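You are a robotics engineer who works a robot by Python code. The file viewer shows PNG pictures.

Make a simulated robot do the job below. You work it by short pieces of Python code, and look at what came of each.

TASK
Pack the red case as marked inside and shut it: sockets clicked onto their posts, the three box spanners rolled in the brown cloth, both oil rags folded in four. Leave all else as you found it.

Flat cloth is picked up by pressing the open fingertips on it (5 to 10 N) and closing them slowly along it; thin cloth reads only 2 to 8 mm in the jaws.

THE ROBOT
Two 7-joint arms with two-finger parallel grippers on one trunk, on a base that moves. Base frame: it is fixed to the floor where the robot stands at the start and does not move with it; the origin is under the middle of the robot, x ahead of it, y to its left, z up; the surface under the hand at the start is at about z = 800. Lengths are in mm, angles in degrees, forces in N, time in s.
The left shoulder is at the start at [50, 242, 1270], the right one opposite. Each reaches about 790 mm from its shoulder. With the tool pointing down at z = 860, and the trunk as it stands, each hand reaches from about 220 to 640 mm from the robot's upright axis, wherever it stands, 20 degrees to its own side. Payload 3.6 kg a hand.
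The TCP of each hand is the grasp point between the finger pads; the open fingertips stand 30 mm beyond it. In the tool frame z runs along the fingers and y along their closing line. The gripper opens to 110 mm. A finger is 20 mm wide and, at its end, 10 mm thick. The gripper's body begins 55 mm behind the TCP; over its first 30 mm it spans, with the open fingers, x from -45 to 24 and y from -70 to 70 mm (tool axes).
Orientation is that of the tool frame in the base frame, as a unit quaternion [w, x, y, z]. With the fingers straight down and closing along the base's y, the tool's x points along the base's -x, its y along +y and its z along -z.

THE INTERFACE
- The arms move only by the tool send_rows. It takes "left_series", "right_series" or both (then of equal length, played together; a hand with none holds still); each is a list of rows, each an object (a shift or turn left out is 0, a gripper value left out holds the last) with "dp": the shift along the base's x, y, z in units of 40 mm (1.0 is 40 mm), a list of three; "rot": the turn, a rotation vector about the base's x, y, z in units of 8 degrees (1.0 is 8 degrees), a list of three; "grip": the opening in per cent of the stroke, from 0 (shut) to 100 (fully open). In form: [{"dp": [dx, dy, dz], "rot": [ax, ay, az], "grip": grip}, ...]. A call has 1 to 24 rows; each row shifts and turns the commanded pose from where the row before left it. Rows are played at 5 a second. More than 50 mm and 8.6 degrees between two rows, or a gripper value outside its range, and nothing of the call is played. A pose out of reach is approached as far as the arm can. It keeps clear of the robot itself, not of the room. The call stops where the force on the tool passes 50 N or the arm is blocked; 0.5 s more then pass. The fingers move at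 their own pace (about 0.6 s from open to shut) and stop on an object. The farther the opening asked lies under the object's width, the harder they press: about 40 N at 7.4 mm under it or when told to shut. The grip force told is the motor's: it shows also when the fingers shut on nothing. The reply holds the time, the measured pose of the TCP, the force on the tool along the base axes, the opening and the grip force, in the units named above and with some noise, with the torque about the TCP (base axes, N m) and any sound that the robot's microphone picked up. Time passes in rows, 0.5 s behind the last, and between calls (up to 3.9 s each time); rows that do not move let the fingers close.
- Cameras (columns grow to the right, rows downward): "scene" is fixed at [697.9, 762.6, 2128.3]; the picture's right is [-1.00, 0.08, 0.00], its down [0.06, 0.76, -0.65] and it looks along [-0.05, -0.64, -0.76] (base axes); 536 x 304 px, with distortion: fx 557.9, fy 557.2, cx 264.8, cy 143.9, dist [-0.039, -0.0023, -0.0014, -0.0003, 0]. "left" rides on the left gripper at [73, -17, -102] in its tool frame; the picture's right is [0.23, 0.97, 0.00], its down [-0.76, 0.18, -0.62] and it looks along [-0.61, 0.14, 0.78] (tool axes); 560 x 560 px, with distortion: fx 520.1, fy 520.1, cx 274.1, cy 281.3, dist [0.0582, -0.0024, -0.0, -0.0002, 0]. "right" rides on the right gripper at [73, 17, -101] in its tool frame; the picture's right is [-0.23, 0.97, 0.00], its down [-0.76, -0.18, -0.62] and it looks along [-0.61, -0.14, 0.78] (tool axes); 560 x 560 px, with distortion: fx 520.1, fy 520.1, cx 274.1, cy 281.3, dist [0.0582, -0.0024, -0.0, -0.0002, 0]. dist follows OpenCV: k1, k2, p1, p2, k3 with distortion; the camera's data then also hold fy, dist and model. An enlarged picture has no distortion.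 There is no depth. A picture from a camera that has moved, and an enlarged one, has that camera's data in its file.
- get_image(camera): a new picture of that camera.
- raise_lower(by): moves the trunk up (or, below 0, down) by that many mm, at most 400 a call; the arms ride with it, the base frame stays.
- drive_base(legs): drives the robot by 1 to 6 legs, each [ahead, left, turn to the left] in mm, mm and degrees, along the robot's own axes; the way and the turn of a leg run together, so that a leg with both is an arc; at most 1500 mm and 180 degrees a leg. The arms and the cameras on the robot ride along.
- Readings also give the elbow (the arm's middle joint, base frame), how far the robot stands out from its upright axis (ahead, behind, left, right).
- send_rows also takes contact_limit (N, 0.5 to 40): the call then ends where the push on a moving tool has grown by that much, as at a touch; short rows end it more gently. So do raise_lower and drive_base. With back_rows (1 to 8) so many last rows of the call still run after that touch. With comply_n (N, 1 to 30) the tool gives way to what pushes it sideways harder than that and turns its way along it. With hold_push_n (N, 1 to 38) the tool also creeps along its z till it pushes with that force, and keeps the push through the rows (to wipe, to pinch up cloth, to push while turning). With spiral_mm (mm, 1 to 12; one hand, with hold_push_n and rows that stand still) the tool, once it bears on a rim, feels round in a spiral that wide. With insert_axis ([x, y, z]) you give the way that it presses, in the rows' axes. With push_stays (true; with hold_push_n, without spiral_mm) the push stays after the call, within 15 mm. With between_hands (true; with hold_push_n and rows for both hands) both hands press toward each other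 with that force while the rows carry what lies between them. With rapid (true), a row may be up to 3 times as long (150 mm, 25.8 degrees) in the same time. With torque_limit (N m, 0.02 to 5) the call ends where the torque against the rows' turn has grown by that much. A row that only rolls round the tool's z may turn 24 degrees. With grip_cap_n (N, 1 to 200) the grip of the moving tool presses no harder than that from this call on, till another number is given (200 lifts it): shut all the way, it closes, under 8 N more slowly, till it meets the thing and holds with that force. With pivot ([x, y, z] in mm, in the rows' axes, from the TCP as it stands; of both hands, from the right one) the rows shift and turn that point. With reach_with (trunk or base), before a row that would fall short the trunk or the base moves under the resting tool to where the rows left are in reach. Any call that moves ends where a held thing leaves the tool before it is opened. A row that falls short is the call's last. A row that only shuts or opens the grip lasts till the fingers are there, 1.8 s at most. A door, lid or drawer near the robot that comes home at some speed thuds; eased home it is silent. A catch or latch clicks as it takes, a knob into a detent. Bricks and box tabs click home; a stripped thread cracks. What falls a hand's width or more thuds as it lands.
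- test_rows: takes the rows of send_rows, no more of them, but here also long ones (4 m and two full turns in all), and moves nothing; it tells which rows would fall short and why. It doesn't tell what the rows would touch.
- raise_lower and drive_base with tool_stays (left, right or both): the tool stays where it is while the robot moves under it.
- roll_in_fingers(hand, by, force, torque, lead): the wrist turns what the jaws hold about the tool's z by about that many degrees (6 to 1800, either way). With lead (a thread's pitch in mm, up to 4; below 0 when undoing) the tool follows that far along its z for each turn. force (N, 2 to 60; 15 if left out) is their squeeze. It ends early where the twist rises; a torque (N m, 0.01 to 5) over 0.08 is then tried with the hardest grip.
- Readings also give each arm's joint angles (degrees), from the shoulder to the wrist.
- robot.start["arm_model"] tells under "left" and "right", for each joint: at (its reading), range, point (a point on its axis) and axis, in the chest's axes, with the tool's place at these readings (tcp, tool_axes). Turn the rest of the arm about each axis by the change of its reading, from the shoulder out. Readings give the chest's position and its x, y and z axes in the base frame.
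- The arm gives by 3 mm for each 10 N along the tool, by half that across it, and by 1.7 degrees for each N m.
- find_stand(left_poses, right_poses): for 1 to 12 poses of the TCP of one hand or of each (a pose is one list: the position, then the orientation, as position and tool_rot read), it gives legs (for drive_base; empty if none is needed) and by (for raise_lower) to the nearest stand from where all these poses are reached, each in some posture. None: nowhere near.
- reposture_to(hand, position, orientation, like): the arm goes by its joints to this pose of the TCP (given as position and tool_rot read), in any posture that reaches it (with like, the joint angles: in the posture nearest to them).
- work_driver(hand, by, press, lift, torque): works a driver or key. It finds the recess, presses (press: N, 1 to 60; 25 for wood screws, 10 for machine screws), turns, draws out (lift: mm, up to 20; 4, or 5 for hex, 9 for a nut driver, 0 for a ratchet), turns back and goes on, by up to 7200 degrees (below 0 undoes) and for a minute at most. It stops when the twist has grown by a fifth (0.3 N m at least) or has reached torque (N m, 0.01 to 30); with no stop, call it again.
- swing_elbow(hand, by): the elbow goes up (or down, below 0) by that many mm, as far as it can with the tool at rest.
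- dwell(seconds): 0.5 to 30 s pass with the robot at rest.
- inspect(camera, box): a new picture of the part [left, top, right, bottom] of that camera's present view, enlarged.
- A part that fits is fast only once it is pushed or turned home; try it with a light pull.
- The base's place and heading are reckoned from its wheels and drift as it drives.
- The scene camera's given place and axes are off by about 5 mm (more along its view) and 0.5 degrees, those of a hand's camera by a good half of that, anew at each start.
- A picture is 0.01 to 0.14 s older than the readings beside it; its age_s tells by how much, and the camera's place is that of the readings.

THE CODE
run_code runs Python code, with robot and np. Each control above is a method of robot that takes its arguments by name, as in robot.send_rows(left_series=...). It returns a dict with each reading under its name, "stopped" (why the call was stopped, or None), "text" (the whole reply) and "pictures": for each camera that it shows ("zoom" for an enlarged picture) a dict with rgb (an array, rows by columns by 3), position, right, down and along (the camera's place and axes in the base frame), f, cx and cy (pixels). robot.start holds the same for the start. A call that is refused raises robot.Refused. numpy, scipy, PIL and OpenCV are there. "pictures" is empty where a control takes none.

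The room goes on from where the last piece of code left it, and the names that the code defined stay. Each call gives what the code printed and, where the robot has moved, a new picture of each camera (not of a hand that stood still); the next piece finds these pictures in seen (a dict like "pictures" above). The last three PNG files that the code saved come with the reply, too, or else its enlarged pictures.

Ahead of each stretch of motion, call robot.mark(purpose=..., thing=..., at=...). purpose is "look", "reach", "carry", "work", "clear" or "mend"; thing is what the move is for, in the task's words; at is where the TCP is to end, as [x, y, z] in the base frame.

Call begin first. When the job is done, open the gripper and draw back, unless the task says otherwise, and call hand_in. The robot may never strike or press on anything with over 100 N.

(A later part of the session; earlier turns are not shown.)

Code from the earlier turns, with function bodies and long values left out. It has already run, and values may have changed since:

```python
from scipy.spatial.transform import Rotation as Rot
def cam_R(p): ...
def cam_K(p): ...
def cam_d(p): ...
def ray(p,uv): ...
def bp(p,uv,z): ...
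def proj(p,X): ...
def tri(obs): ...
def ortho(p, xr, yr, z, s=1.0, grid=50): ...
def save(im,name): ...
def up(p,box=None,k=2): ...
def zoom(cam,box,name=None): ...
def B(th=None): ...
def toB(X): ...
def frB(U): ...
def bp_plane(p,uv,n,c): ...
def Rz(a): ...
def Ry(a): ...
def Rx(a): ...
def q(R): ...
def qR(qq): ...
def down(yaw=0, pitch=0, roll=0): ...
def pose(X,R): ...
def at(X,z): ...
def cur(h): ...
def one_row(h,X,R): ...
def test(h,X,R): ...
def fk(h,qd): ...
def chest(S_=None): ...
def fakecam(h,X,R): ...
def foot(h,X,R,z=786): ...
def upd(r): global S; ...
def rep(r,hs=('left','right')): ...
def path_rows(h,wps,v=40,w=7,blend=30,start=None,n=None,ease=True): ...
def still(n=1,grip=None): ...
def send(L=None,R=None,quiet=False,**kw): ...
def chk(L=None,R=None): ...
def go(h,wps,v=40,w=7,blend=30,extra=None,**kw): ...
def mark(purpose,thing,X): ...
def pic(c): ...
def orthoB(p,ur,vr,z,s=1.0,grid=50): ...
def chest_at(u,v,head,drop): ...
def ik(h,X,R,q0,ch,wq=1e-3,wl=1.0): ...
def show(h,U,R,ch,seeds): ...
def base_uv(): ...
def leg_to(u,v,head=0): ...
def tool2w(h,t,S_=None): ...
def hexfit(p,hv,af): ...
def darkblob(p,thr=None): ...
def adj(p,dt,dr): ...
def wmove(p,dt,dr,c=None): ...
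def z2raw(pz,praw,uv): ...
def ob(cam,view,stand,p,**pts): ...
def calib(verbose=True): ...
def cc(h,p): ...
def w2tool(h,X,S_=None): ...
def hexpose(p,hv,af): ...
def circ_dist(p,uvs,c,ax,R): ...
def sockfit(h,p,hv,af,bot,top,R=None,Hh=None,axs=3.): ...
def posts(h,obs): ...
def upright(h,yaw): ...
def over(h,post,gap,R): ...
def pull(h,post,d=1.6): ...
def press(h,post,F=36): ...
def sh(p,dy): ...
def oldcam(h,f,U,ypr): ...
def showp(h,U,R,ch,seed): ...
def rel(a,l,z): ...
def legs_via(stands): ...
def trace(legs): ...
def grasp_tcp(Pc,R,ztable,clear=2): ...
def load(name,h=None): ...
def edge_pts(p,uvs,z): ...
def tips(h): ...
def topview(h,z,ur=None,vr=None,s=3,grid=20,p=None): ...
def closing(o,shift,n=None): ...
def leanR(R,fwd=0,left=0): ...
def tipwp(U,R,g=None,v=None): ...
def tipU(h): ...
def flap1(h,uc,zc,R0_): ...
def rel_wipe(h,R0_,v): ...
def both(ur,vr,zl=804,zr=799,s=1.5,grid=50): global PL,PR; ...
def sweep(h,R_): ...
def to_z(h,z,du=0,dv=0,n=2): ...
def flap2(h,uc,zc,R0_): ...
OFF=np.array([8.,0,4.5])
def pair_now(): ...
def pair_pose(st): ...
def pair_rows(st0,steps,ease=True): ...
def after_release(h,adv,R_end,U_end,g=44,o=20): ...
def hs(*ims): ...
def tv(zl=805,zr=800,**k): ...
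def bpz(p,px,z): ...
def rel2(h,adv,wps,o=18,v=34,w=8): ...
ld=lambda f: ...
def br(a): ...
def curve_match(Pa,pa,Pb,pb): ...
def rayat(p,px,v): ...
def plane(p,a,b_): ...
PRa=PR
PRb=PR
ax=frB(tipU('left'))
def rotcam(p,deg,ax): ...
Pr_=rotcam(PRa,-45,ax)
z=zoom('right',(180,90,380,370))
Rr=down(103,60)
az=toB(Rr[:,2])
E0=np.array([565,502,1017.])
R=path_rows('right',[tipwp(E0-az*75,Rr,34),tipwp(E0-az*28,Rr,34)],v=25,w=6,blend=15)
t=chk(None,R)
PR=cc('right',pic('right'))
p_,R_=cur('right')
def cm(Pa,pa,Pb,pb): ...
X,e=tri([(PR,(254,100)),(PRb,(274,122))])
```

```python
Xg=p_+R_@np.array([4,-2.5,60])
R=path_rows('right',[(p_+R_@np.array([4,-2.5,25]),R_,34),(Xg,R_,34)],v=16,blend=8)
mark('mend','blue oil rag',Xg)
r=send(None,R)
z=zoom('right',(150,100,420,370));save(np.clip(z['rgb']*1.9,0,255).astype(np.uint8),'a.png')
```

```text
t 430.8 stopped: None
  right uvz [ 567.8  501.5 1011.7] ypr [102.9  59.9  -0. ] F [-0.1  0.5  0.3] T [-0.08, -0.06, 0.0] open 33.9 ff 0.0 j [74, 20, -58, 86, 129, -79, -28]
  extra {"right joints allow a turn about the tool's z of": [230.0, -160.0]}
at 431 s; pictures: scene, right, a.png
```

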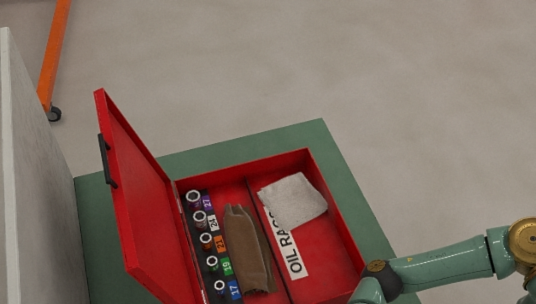

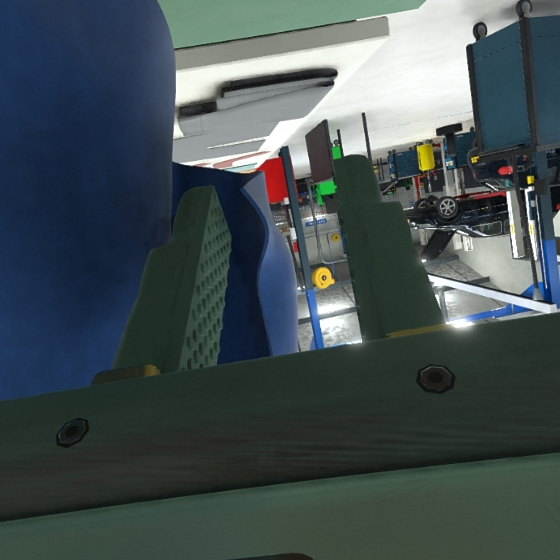

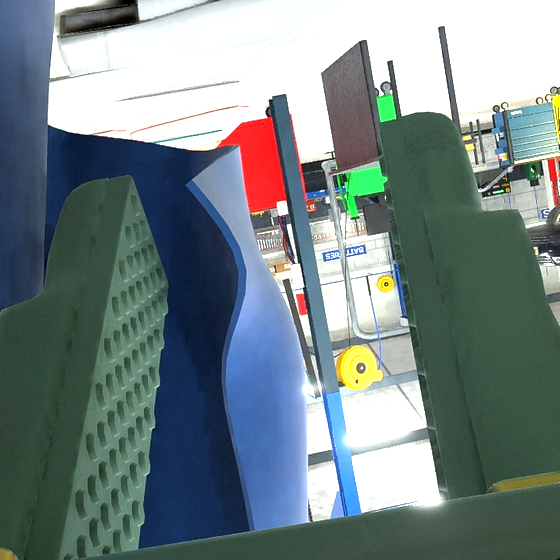

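```python
PRc=PR;PR=cc('right',pic('right'));p_,R_=cur('right')
X,e=tri([(PR,(240,189)),(PRc,(231,99))]);Tt=((X-p_)@R_);print(toB(X).round(1),e,'tool',Tt.round(1))
cm(PR,[(258,215),(268,232),(258,275),(262,320)],PRc,[(231,99),(243,113),(250,135),(248,165),(253,210),(263,270),(272,330)])
```

```text
[573.6 514.9 991.5] [1.3, 1.3] tool [11.6 -8.7 20.3]
(258, 215) [ 619. -136.  995.] [0.0, 0.0] tool [ 331.   92. -539.]
(268, 232) [601. 134. 989.] [0.7, 0.7] tool [ 203.   50. -305.]
(258, 275) [ 560.  735. 1042.] [0.0, 0.0] tool [-142.  -45.  183.]
(262, 320) [ 570.  589. 1044.] [0.0, 0.0] tool [-71. -22.  57.]
at 431 s; pictures: none, as the robot has not moved
```

```python
d=R_@np.array([2,-2,9.]);d2=R_@np.array([0,-3,1.])
R=[{'dp':[float(a) for a in d/40]}]+still(1)+closing(34,d2,4)+still(1,0)
mark('mend','blue oil rag',p_+d+d2)
r=send(None,R)
```

```text
t 433.2 stopped: None
  right uvz [ 571.4  509.6 1005.3] ypr [102.7  60.    0.3] F [-0.4  0.2 -0.2] T [0.01, -0.03, -0.04] open 2.0 ff 22.9 j [74, 18, -58, 84, 129, -79, -29]
  extra {"right joints allow a turn about the tool's z of": [230.0, -160.0]}
at 433 s; pictures: scene, right
```

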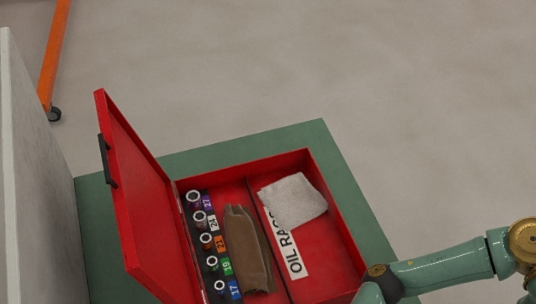

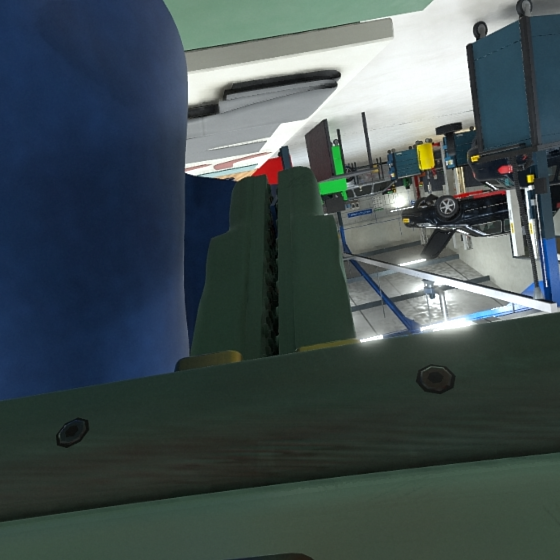

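```python
Rl=leanR(down(-88,2),-6);Rr=leanR(down(90,4),-6)
L=path_rows('left',[tipwp([640,560,1190],leanR(down(-52,0),-10)),tipwp([680,566,1104],Rl)],v=14,w=6,n=13)
R=path_rows('right',[tipwp([575,440,1030],down(98,40)),tipwp([672,320,1100],Rr)],v=20,w=6,n=13)
def sim(h,rows):
    p,R=cur(h);out=[]
    for x in rows:
        p=p+np.array(x['dp'])*40;R=Rot.from_rotvec(np.array(x.get('rot',[0,0,0]))*8,degrees=True).as_matrix()@R;out.append(toB(p+30*R[:,2]))
    return np.array(out)
print(np.linalg.norm(sim('left',L)-OFF-sim('right',R),axis=1).round())
t=chk(L,R);print(t[:300],len(L),len(R))
if 'every row' in t:
    mark('work','blue oil rag (spread)',tipwp([672,320,1100],Rr)[0])
    r=send(L+still(2),R+still(2))
```

```text
[234. 221. 212. 206. 202. 198. 196. 197. 202. 211. 223. 238. 246.]
every row is in reach 13 13
t 436.6 stopped: None
  left uvz [ 676.9  566.6 1133.5] ypr [-87.9   2.3   5.7] F [0.1 0.3 0. ] T [-0.04, -0.01, 0.03] open 2.0 ff 38.5 j [110, 14, -72, 58, 136, -137, 8]
  right uvz [ 669.4  318.1 1130.2] ypr [90.6  4.  -5.9] F [ 0.5  0.2 -0.2] T [-0.05, 0.06, 0.03] open 2.0 ff 23.1 j [114, 20, -82, 64, 139, -126, -1]
  extra {'left_mean force': [0.1, 0.22, -0.06], 'right_mean force': [0.61, 0.28, -0.46], "left joints allow a turn about the tool's z of": [200.0, -190.0], "right joints allow a turn about the tool's z of": [200.0, -190.0]}
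at 437 s; pictures: scene, right, left
```

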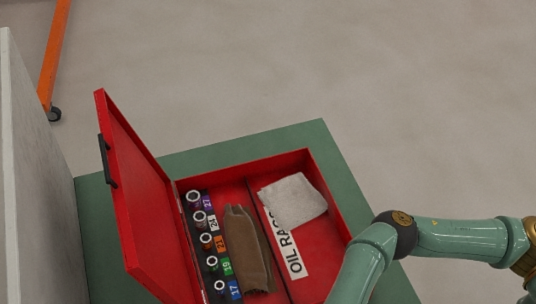

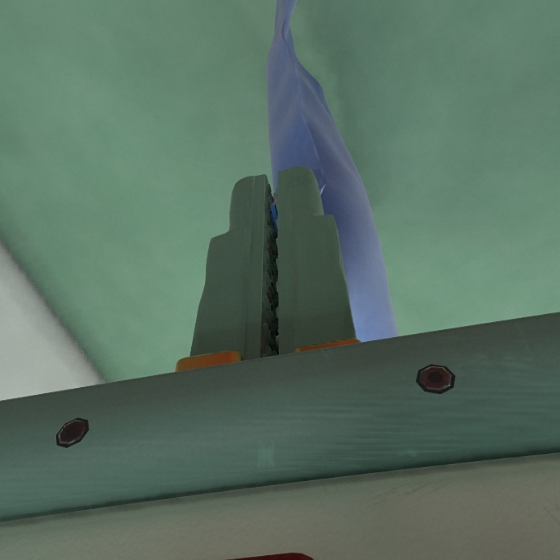

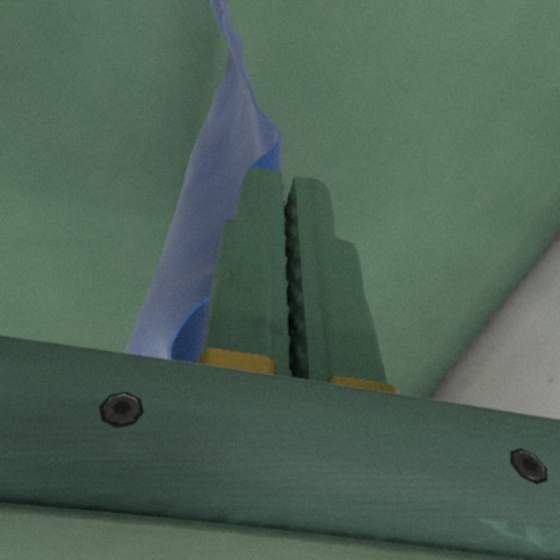

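```python
st=dict(C=np.array([672,443,1100.]),phi=0,s=123,lean=-6,pitch=3)
L,R,s2=pair_rows(st,[(2,dict(C=[715,443,1075],s=124.5,lean=-10)),(3,dict(C=[655,443,1035],lean=-12)),(4,dict(C=[565,443,975],lean=-16)),(3,dict(C=[490,443,930],lean=-18))])
t=chk(L,R);print(t[:400],len(L))
if 'every row' in t:
    mark('work','blue oil rag (first fold)',pair_pose(s2)['right'][0])
    r=send(L,R);st=s2
    both((440,780),(270,620),s=1.5)
```

```text
every row is in reach 13
t 441.6 stopped: None
  left uvz [487.9 570.  963.6] ypr [-91.1   3.1  18.2] F [ 0.4  0.3 -0.3] T [-0.07, 0.04, 0.0] open 2.0 ff 39.1 j [87, 38, -77, 130, 107, -120, 38]
  right uvz [479.3 318.2 958.2] ypr [ 91.    2.9 -18.2] F [ 0.1 -0.  -0.4] T [0.01, 0.03, 0.02] open 2.0 ff 22.5 j [98, 43, -90, 134, 103, -106, 34]
  extra {"left joints allow a turn about the tool's z of": [230.0, -140.0], "right joints allow a turn about the tool's z of": [140.0, -210.0]}
at 442 s; pictures: scene, right, left, a.png
```

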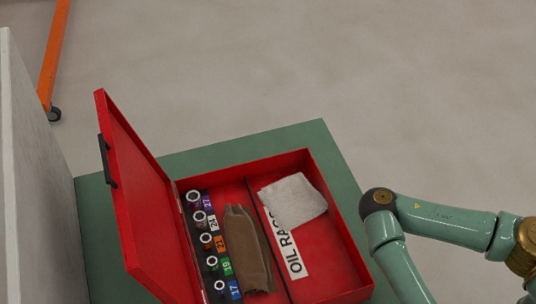

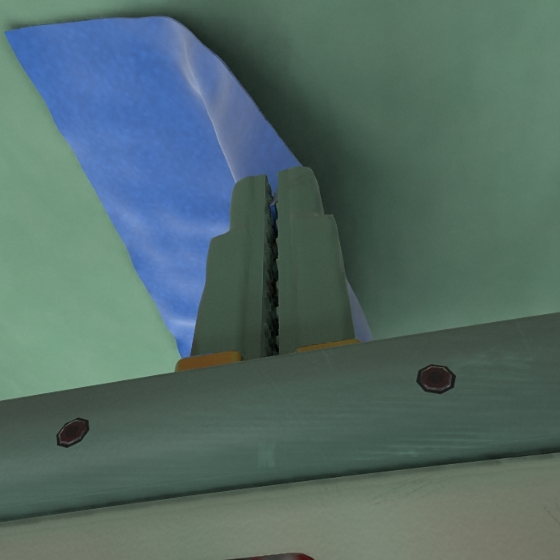

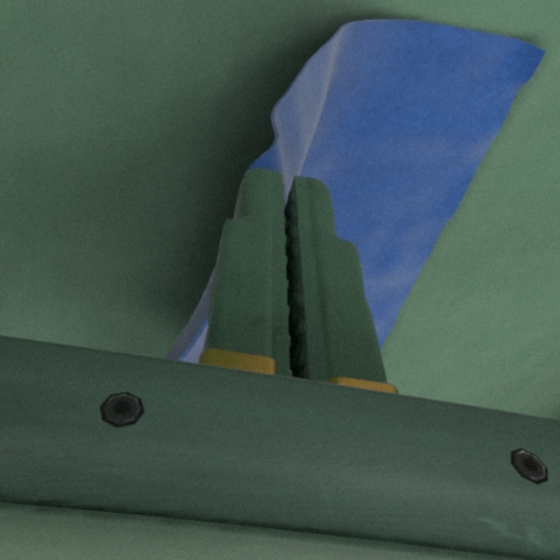

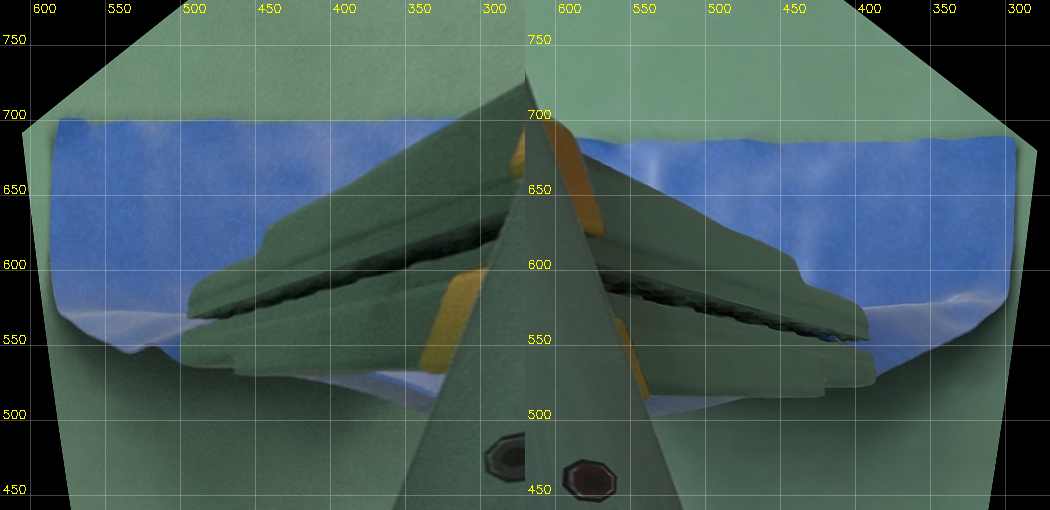

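```python
L,R,s2=pair_rows(st,[(3,dict(C=[560,438,925],lean=-2,s=125)),(3,dict(C=[612,434,884],lean=12)),(3,dict(C=[646,432,838],lean=21,phi=-.6)),(2,dict(C=[659,432,815],lean=24))])
t=chk(L,R);print(t[:400],len(L))
if 'every row' in t:
    mark('work','blue oil rag (first fold)',pair_pose(s2)['right'][0])
    r=send(L,R);st=s2
    both((500,740),(260,620),s=1.5)
```

```text
left hand would fall short: row 9, 10, 11, 12 (row 9: the arm is stretched; short by 5.0 mm and 1.0 degrees; the last pose is in reach with the trunk moved by -200.0 mm; with reach_with the robot looks for a place from which the rows are in reach)
right hand would fall short: row 10, 11 (row 10: the arm is stretched; short by 5.0 mm and 1.0 degrees; the last pose is in reach with the trunk moved b 12
at 442 s; pictures: scene
```

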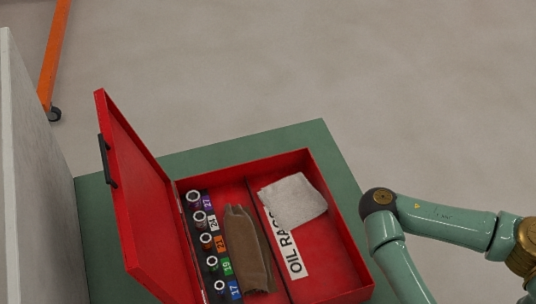

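```python
for ln in (14,10,7,4):
    L,R,s2=pair_rows(st,[(3,dict(C=[560,438,925],lean=-6,s=125)),(3,dict(C=[612,434,884],lean=ln*.4)),(3,dict(C=[646,432,838],lean=ln,phi=-.6)),(2,dict(C=[659,432,812],lean=ln))])
    ex=[{'dp':[float(a) for a in frB([22,0,2])/40]}]
    t=chk(L+ex,R+ex);print(ln,t[:200])
    if 'every row' in t: break
```

```text
14 left hand would fall short: row 13 (row 13: the arm is stretched; short by 22.0 mm and 0.0 degrees; the last pose is in reach with the trunk moved by -150.0 mm; with reach_with the robot looks for a p
10 left hand would fall short: row 13 (row 13: the arm is stretched; short by 6.0 mm and 0.0 degrees; the last pose is in reach with the trunk moved by -100.0 mm; with reach_with the robot looks for a pl
7 every row is in reach
at 442 s; pictures: scene
```

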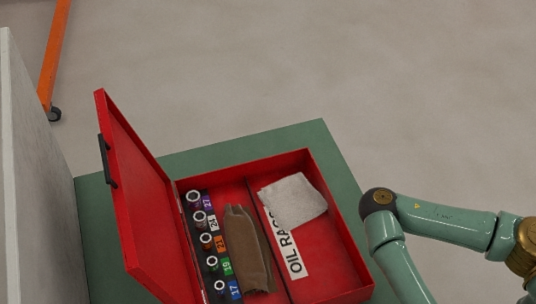

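```python
mark('work','blue oil rag (first fold)',pair_pose(s2)['right'][0])
r=send(L,R);st=s2
both((500,740),(260,620),s=1.5)
```

```text
t 444.6 stopped: None
  left uvz [672.1 558.  846. ] ypr [-90.6   2.5  -7. ] F [-0.1  0.3  0.1] T [-0.03, -0.06, 0.02] open 2.0 ff 39.5 j [81, 7, -69, 46, 107, -114, -18]
  right uvz [662.3 304.5 841.7] ypr [89.2  2.9  7. ] F [ 0.2  0.1 -0.1] T [-0.02, -0.01, 0.01] open 2.0 ff 23.3 j [85, 18, -84, 55, 117, -104, -20]
  extra {"left joints allow a turn about the tool's z of": [150.0, -200.0], "right joints allow a turn about the tool's z of": [210.0, -150.0]}
at 445 s; pictures: scene, right, left, a.png
```

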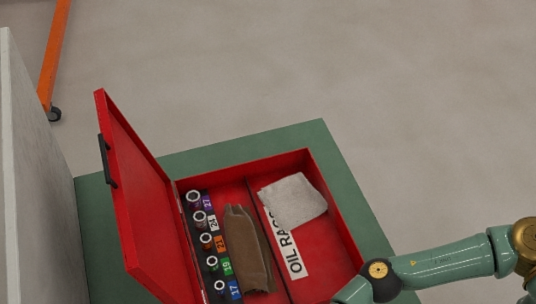

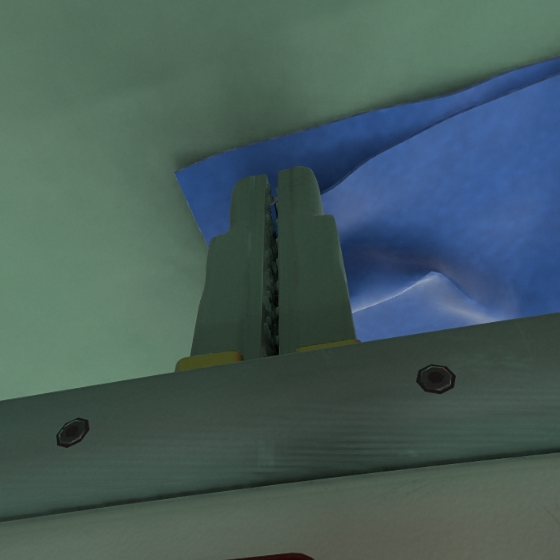

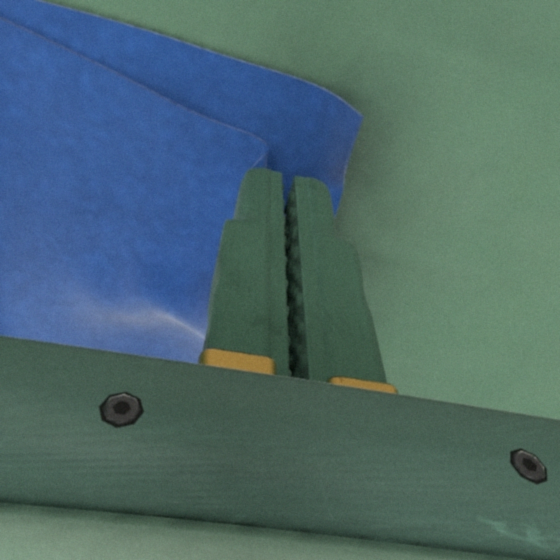

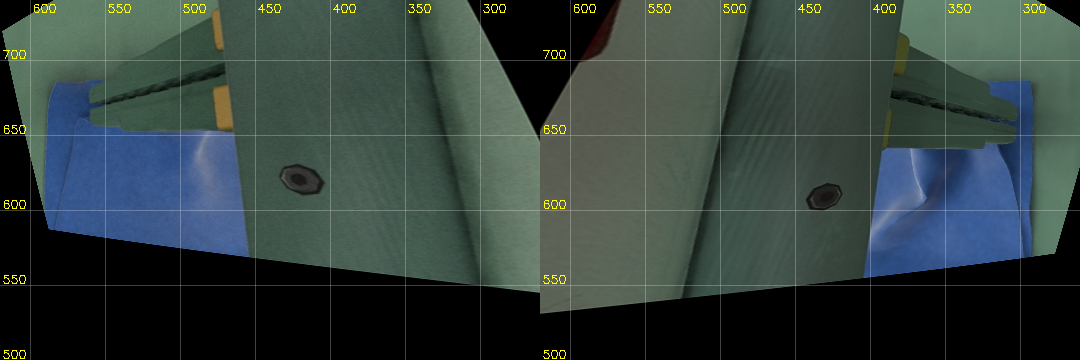

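```python
mk=lambda d,n:[{'dp':[float(a) for a in frB(np.array(d)/n)/40]} for _ in range(n)]
mark('work','blue oil rag (first fold)',cur('right')[0]+frB([1,-9,0]))
r=send(mk([1,9,0],4)+still(2),mk([1,-9,0],4)+still(2),contact_limit=2.5)
both((500,740),(260,620),s=1.5)
```

```text
t 446.0 stopped: None
  left uvz [672.6 566.9 845.9] ypr [-90.5   2.5  -6.8] F [-0.1  0.4  0.2] T [-0.05, -0.06, 0.02] open 2.0 ff 39.1 j [80, 9, -69, 46, 107, -114, -19]
  right uvz [663.5 296.1 841.7] ypr [89.2  2.9  7. ] F [ 0.2  0.3 -0.5] T [-0.03, -0.01, 0.01] open 2.0 ff 22.6 j [85, 19, -84, 55, 117, -105, -20]
  extra {'left_mean force': [-0.12, 0.32, 0.11], 'right_mean force': [0.31, 0.18, -0.55], "left joints allow a turn about the tool's z of": [150.0, -200.0], "right joints allow a turn about the tool's z of": [210.0, -150.0]}
at 446 s; pictures: scene, right, left, a.png
```

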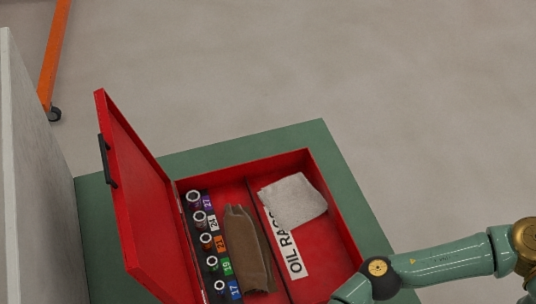

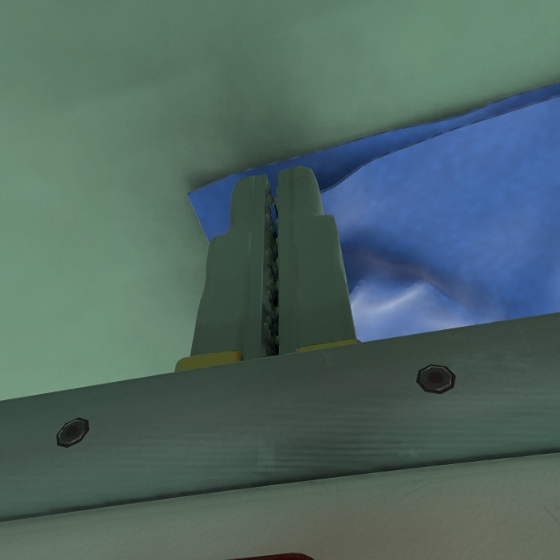

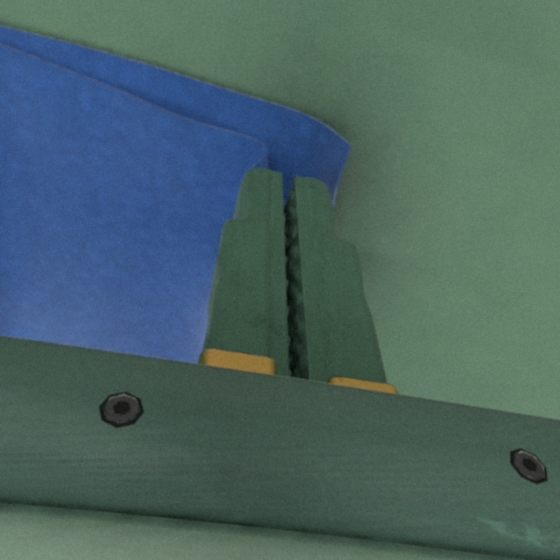

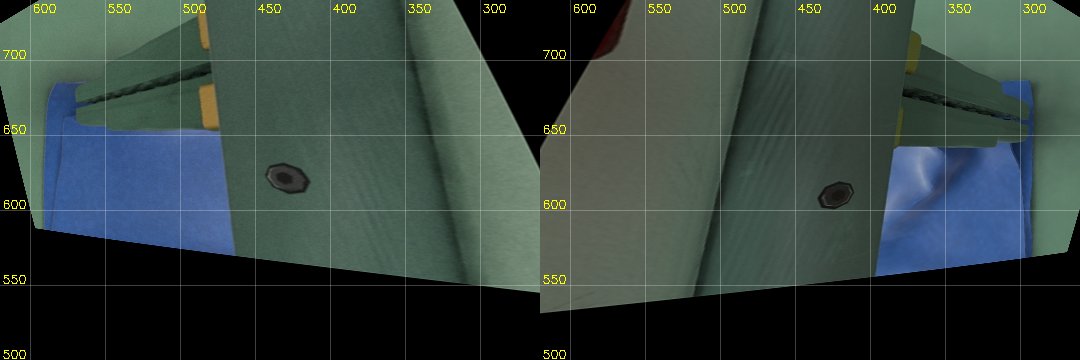

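```python
def rel3(h,adv,wps,o=20,v=30,w=8,n=None):
    t0=tipU(h);Rn=cur(h)[1];adv=np.array(adv,float)
    return [{'dp':[float(a) for a in frB(adv*.15+[0,0,1])/40],'grip':o/1.1}]+path_rows(h,[tipwp(t0+adv+[0,0,1],Rn,o,7),tipwp(t0+adv*.8+[0,0,45],Rn,o,22)]+wps,blend=8,start=(cur(h)[0]+frB(adv*.15+[0,0,1]),Rn),v=v,w=w,n=n)
st3=dict(C=np.array([600,438,905.]),phi=88,s=58,lean=0,pitch=2);Pp=pair_pose(st3)
L=rel3('left',[17,3,0],[tipwp([570,530,905],down(-35,2),46),(Pp['left'][0],Pp['left'][1],46)],n=18)
R=rel3('right',[17,-2,0],[tipwp([660,350,905],down(140,2),46),(Pp['right'][0],Pp['right'][1],46)],n=18)
t=chk(L,R);print(t[:400],len(L),len(R))
if 'every row' in t:
    mark('clear','blue oil rag (first fold)',Pp['right'][0])
    r=send(L,R)
    both((500,740),(260,620),s=1.5)
```

```text
every row is in reach 19 19
t 450.3 stopped: None
  left uvz [549.3 439.9 939.4] ypr [-1.9  2.4 -0. ] F [-0.1  0.2  0.1] T [-0.02, 0.0, 0.0] open 46.0 ff 0.0 j [98, 9, -91, 88, 120, -107, 111]
  right uvz [658.5 436.  934.2] ypr [177.9   2.1   0. ] F [ 0.7 -0.3  0.2] T [0.02, 0.08, 0.01] open 46.0 ff 0.1 j [90, 0, -74, 51, 115, -120, -88]
  extra {"left joints allow a turn about the tool's z of": [310.0, -100.0], "right joints allow a turn about the tool's z of": [280.0, -90.0]}
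at 450 s; pictures: scene, right, left, a.png
```

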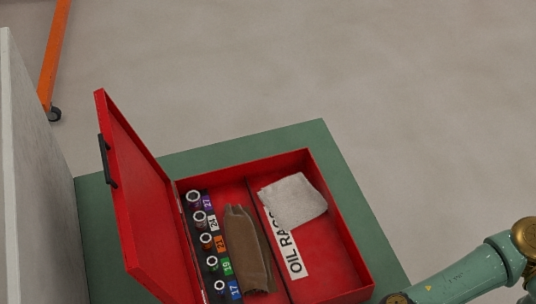

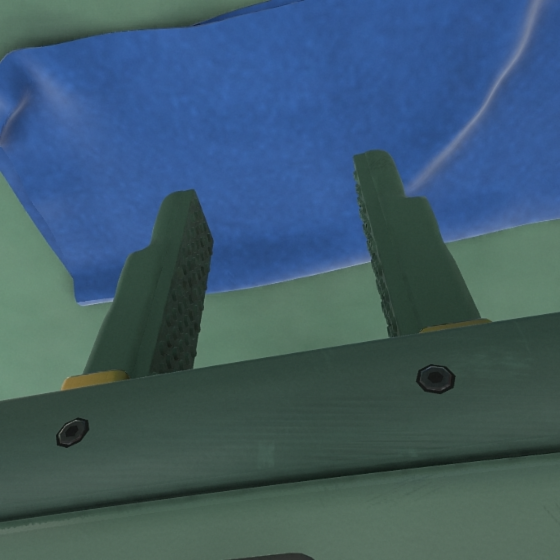

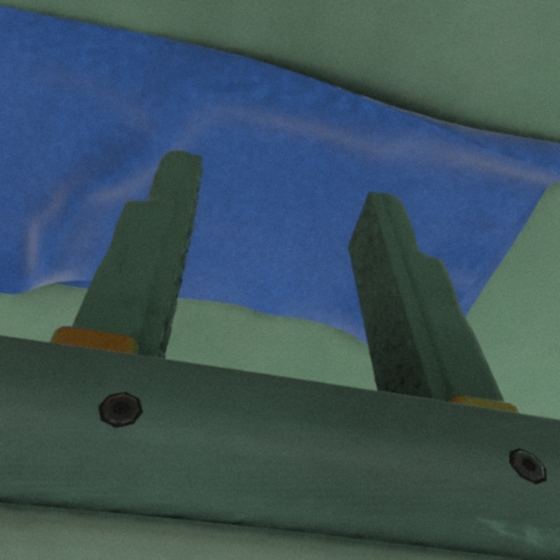

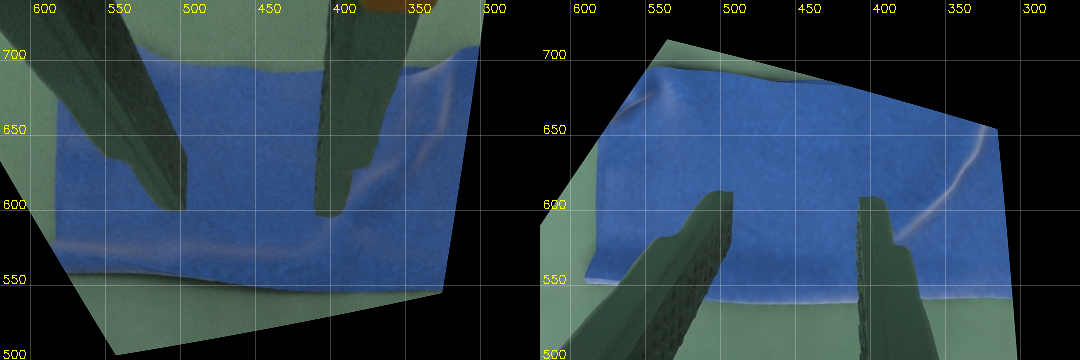

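```python
z=zoom('right',(0,0,200,200));z2=zoom('right',(130,0,330,100));z3=zoom('left',(0,180,200,330))
save(hs(br(z['rgb']),br(z2['rgb'])),'a.png');save(br(z3['rgb']),'b.png')
```

```text
at 450 s; pictures: a.png, b.png
```

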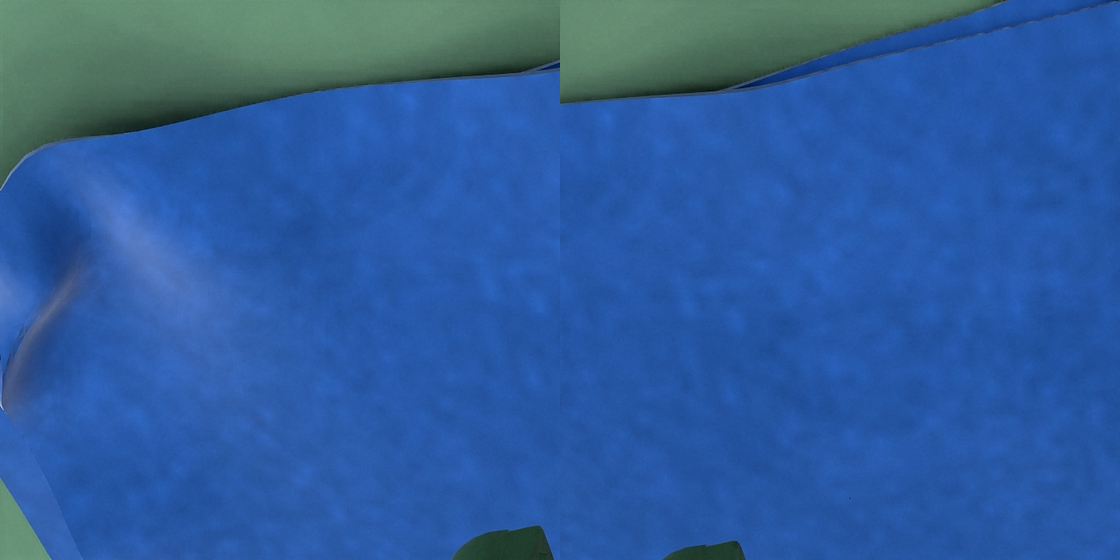

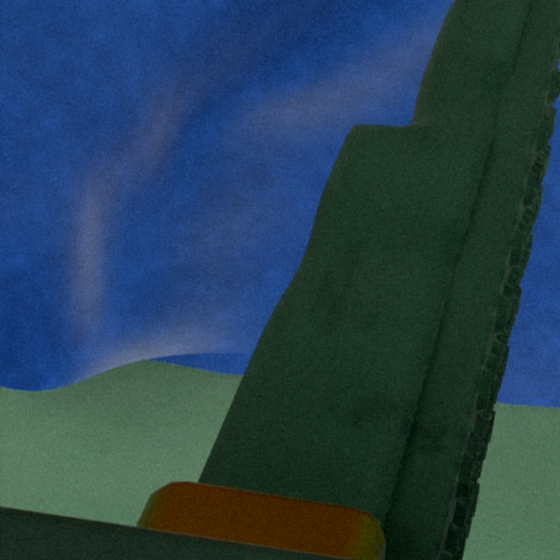

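```python
mark('reach','blue oil rag (second fold)',cur('right')[0]-[0,0,70])
r=upd(robot.raise_lower(by=-70));print(r['stopped'],tipU('left'),tipU('right'))
Rl=down(0,4);Rr=down(180,3)
L=path_rows('left',[tipwp([579,440,826],Rl,46),tipwp([580,440,812],Rl,46)],v=14,blend=8)
R=path_rows('right',[tipwp([688,440,822],Rr,46)],v=14,n=len(L))
t=chk(L,R);print(t[:400],len(L),len(R))
if 'every row' in t and not r['stopped']:
    mark('reach','blue oil rag (second fold)',tipwp([688,440,822],Rr)[0])
    r=send(L,R)
    tv(806,801)
```

```text
None [550.6 440.4 841.1] [657.9 436.2 836.5]
every row is in reach 5 5
t 453.3 stopped: None
  left uvz [578.1 439.7 840.3] ypr [-0.1  4.  -0.1] F [0.1 0.4 0.2] T [-0.05, -0.02, 0.0] open 46.0 ff 0.1 j [109, 8, -104, 89, 118, -90, 107]
  right uvz [689.1 440.2 850.7] ypr [179.9   2.8   0. ] F [-0.2  0.3  0.2] T [-0.02, -0.03, 0.0] open 46.0 ff 0.2 j [91, -3, -66, 47, 108, -124, -91]
  extra {"left joints allow a turn about the tool's z of": [300.0, -100.0], "right joints allow a turn about the tool's z of": [290.0, -80.0]}
at 453 s; pictures: scene, right, left, a.png
```

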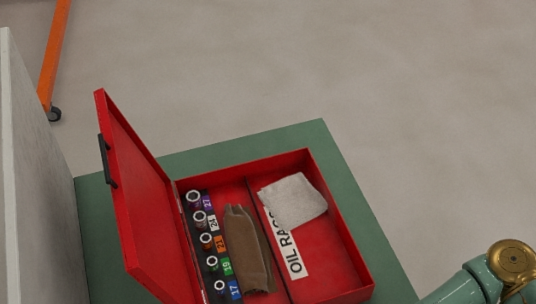

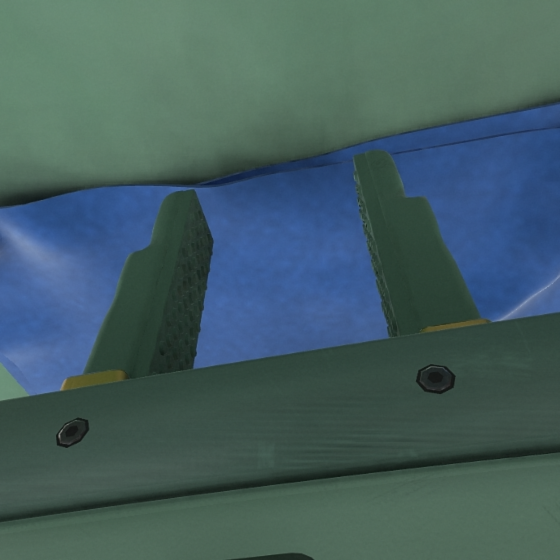

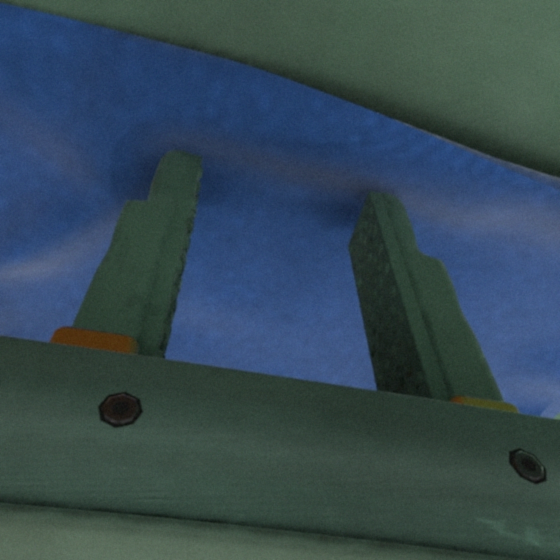

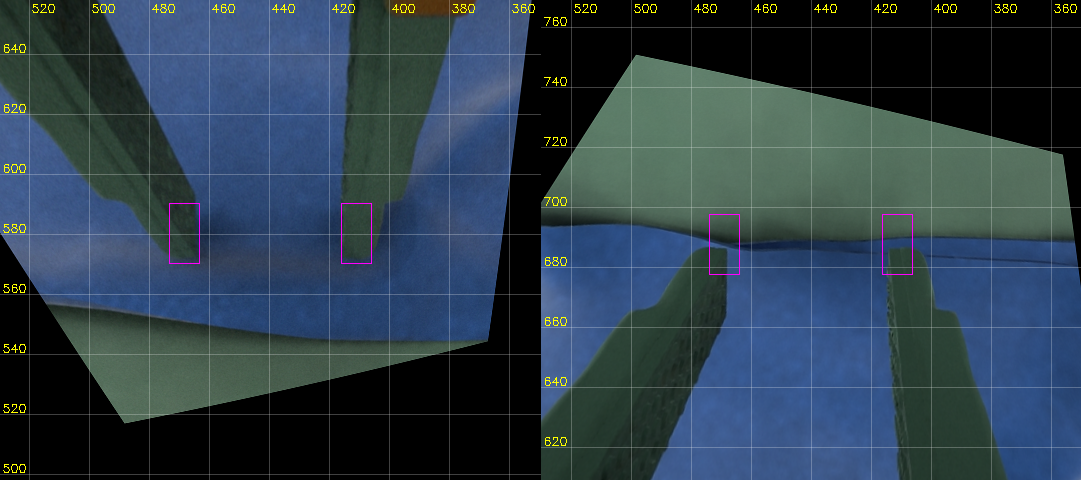

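```python
mark('work','blue oil rag (second fold)',cur('left')[0]+frB([-14,0,-5]))
r=send(still(4)+mk([-14,0,0],3)+still(1),None,hold_push_n=3)
tv(806,801)
```

```text
t 455.1 stopped: None
  left uvz [565.1 440.  834.8] ypr [ 0.   4.1 -0.3] F [1.6 0.  4.7] T [-0.09, -0.02, 0.01] open 46.0 ff 0.1 j [109, 9, -105, 92, 116, -89, 110]
  extra {"left joints allow a turn about the tool's z of": [310.0, -100.0]}
at 455 s; pictures: scene, left, a.png
```

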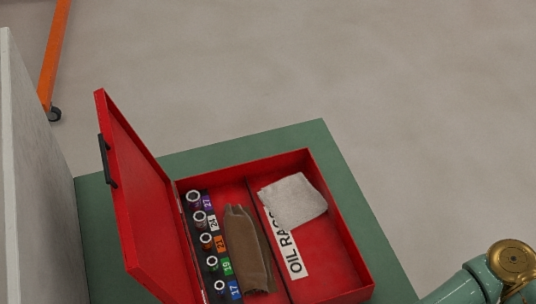

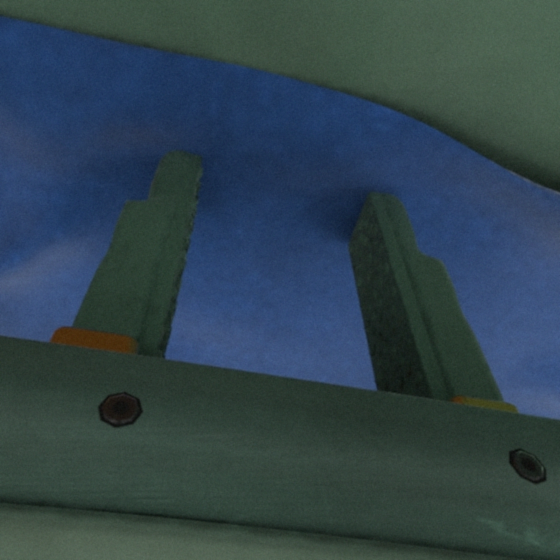

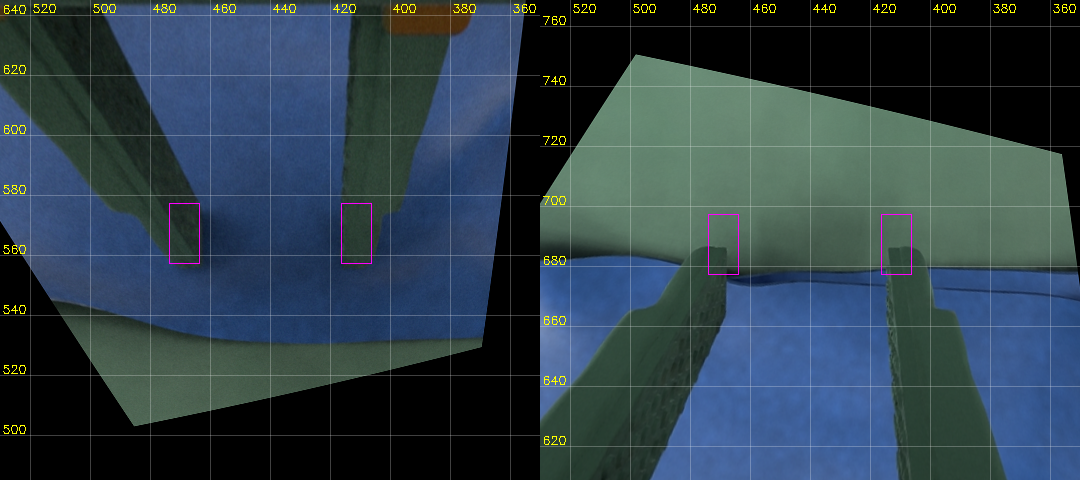

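```python
R=path_rows('right',[tipwp([669,440,812],Rr,46),tipwp([668,440,806],Rr,46)],v=11,blend=5)
t=chk(None,R);print(t[:300],len(R))
if 'every row' in t:
    mark('reach','blue oil rag (second fold)',tipwp([668,440,801],Rr)[0])
    r=send(None,R,quiet=True)
    if not r['stopped']:
        mark('work','blue oil rag (second fold)',tipwp([668,440,801],Rr)[0])
        rows=still(4)+closing(46,[0,0,0],7)
        r=send(rows,rows,hold_push_n=7)
        print(tipU('left'),tipU('right'))
```

```text
every row is in reach 4
t 460.3 stopped: None
  left uvz [563.9 439.2 834.7] ypr [ 0.3  4.3 -0. ] F [0.3 1.1 8.5] T [-0.03, 0.06, -0.01] open 2.0 ff 37.7 j [109, 8, -105, 92, 116, -89, 110]
  right uvz [669.2 440.4 828.1] ypr [-180.    3.   -0.] F [0.1 0.6 6.6] T [-0.04, -0.03, 0.0] open 10.1 ff 33.8 j [87, 0, -67, 55, 108, -124, -87]
  extra {'left_mean force': [0.96, 0.48, 6.73], 'right_mean force': [-0.17, -0.16, 5.62], "left joints allow a turn about the tool's z of": [310.0, -100.0], "right joints allow a turn about the tool's z of": [270.0, -80.0]}
[566.1 439.2 804.8] [667.6 440.4 798.1]
at 460 s; pictures: scene, right, left
```

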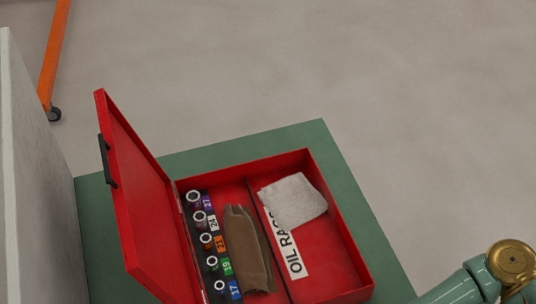

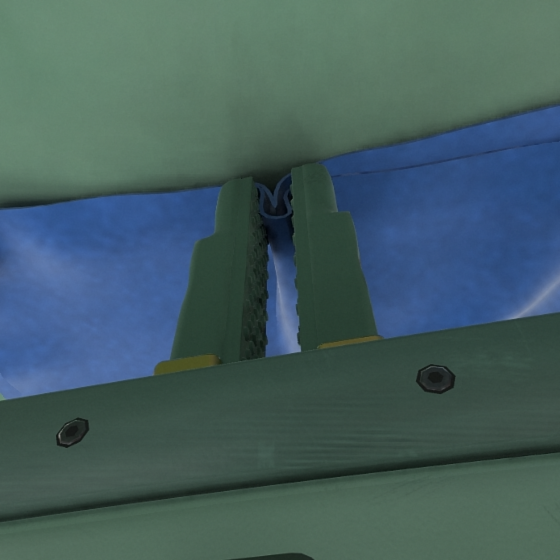

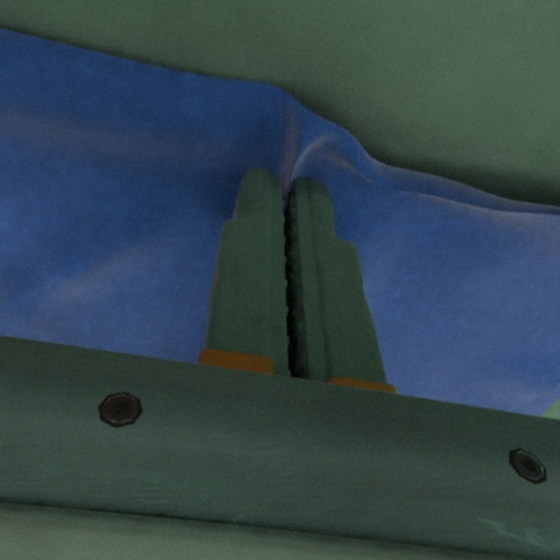

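```python
st=pair_now();st.update(pitch=3.5);print(st)
C0=np.array(st['C'])
L,R,s2=pair_rows(st,[(1,dict(C=C0+[0,0,7])),(3,dict(C=C0+[-4,0,75],phi=90))])
L=still(1)+L;R=still(1,0)+R
t=chk(L,R);print(t[:300])
if 'every row' in t:
    mark('work','blue oil rag (second fold)',pair_pose(s2)['right'][0])
    r=send(L,R);st=s2
    both((500,740),(300,580),s=1.8)
```

```text
{'C': array([612.8, 439.8, 799.2]), 'phi': np.float64(90.63972630112761), 's': np.float64(54.75363035203191), 'lean': 0.0, 'pitch': 3.5}
every row is in reach
t 462.0 stopped: None
  left uvz [561.2 440.1 905.9] ypr [-0.2  3.2 -0.3] F [0.2 0.3 0.1] T [-0.02, -0.01, -0.01] open 2.0 ff 38.2 j [118, 10, -102, 93, 128, -95, 110]
  right uvz [665.7 439.1 901.9] ypr [179.9   3.6  -0.1] F [-0.1  0.1 -0.7] T [-0.02, -0.01, -0.01] open 10.1 ff 33.7 j [95, 1, -67, 58, 122, -133, -78]
  extra {"left joints allow a turn about the tool's z of": [320.0, -100.0], "right joints allow a turn about the tool's z of": [280.0, -110.0]}
at 462 s; pictures: scene, right, left, a.png
```

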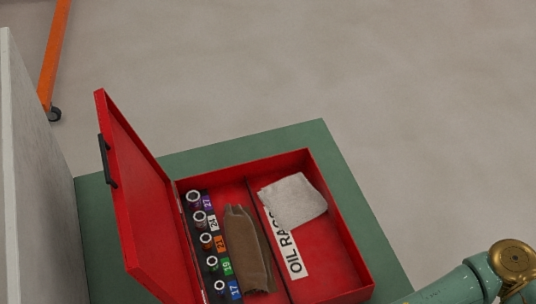

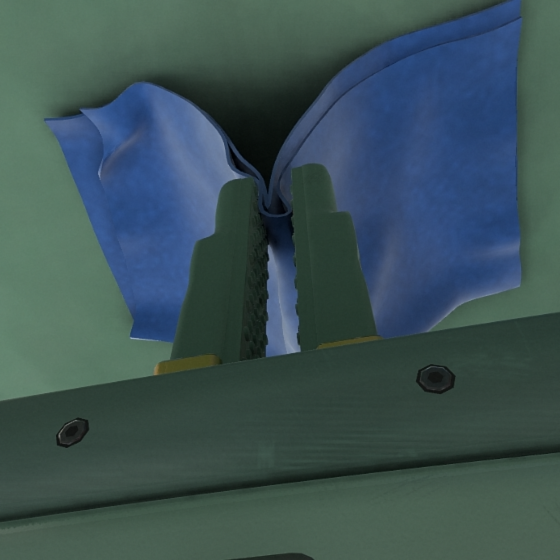

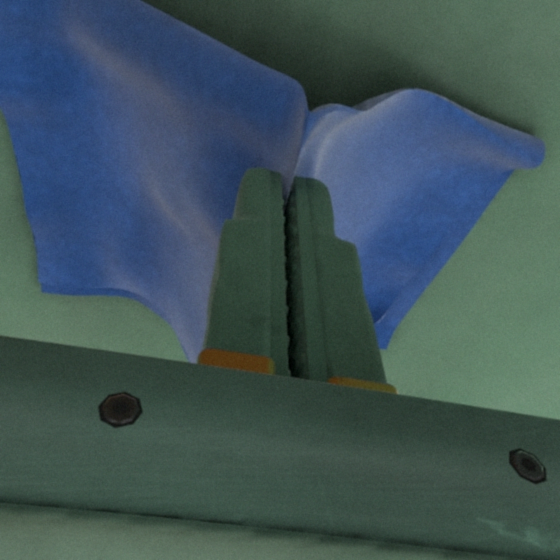

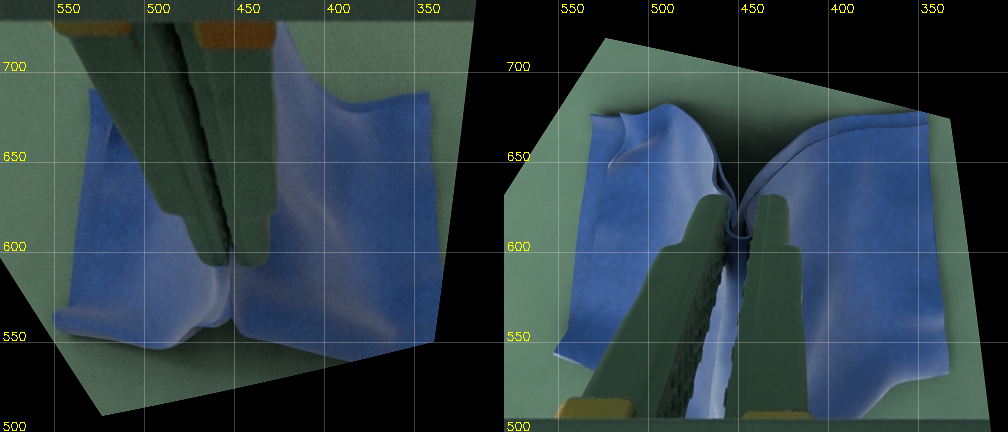

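```python
L,R,s2=pair_rows(st,[(2,dict(C=[604,440,945])),(4,dict(C=[500,430,1040],phi=90))])
t=chk(L,R);print(t[:300])
if 'every row' in t:
    mark('carry','blue oil rag',pair_pose(s2)['right'][0])
    r=send(L,R);st=s2
    if not r['stopped']:
        leg=leg_to(52,-55,0);print(leg)
        mark('carry','blue oil rag',cur('right')[0]+frB([-6,-504,0]))
        r=upd(robot.drive_base(legs=[leg]));rep(r,['left','right']);print(base_uv(),pair_now())
```

```text
every row is in reach
t 464.0 stopped: None
  left uvz [ 451.6  429.9 1073.7] ypr [ 0.1  3.3 -0. ] F [ 0.5  0.2 -0.1] T [-0.04, 0.04, -0.01] open 2.0 ff 37.9 j [144, 10, -94, 103, 156, -103, 122]
  right uvz [ 557.2  429.5 1069.6] ypr [-179.9    3.7    0. ] F [ 0.   0.  -0.3] T [-0.01, 0.0, -0.01] open 10.1 ff 33.6 j [121, 12, -78, 83, 161, -138, -52]
  extra {"left joints allow a turn about the tool's z of": [330.0, -60.0], "right joints allow a turn about the tool's z of": [250.0, -130.0]}
[-6.634852836360376, -503.7425941379438, -0.09999999999999964]
t 467.3 stopped: None
  left uvz [ 443.4  -76.8 1073.7] ypr [-0.3  3.3 -0. ] F [0.3 0.4 0.1] T [-0.06, 0.02, 0.0] open 2.0 ff 38.0 j [144, 10, -94, 103, 156, -102, 122]
  right uvz [ 548.2  -77.4 1069.1] ypr [179.9   3.7   0.1] F [ 0.1  0.3 -0.9] T [-0.05, 0.0, 0.0] open 10.1 ff 33.3 j [121, 12, -78, 83, 160, -138, -52]
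[ 51.9 -48.7  -0.2] {'C': array([ 491.7,  -77.1, 1039.2]), 'phi': np.float64(89.65072573101662), 's': np.float64(54.540296894698784), 'lean': 0.0, 'pitch': 0.0}
at 467 s; pictures: scene, right, left
```

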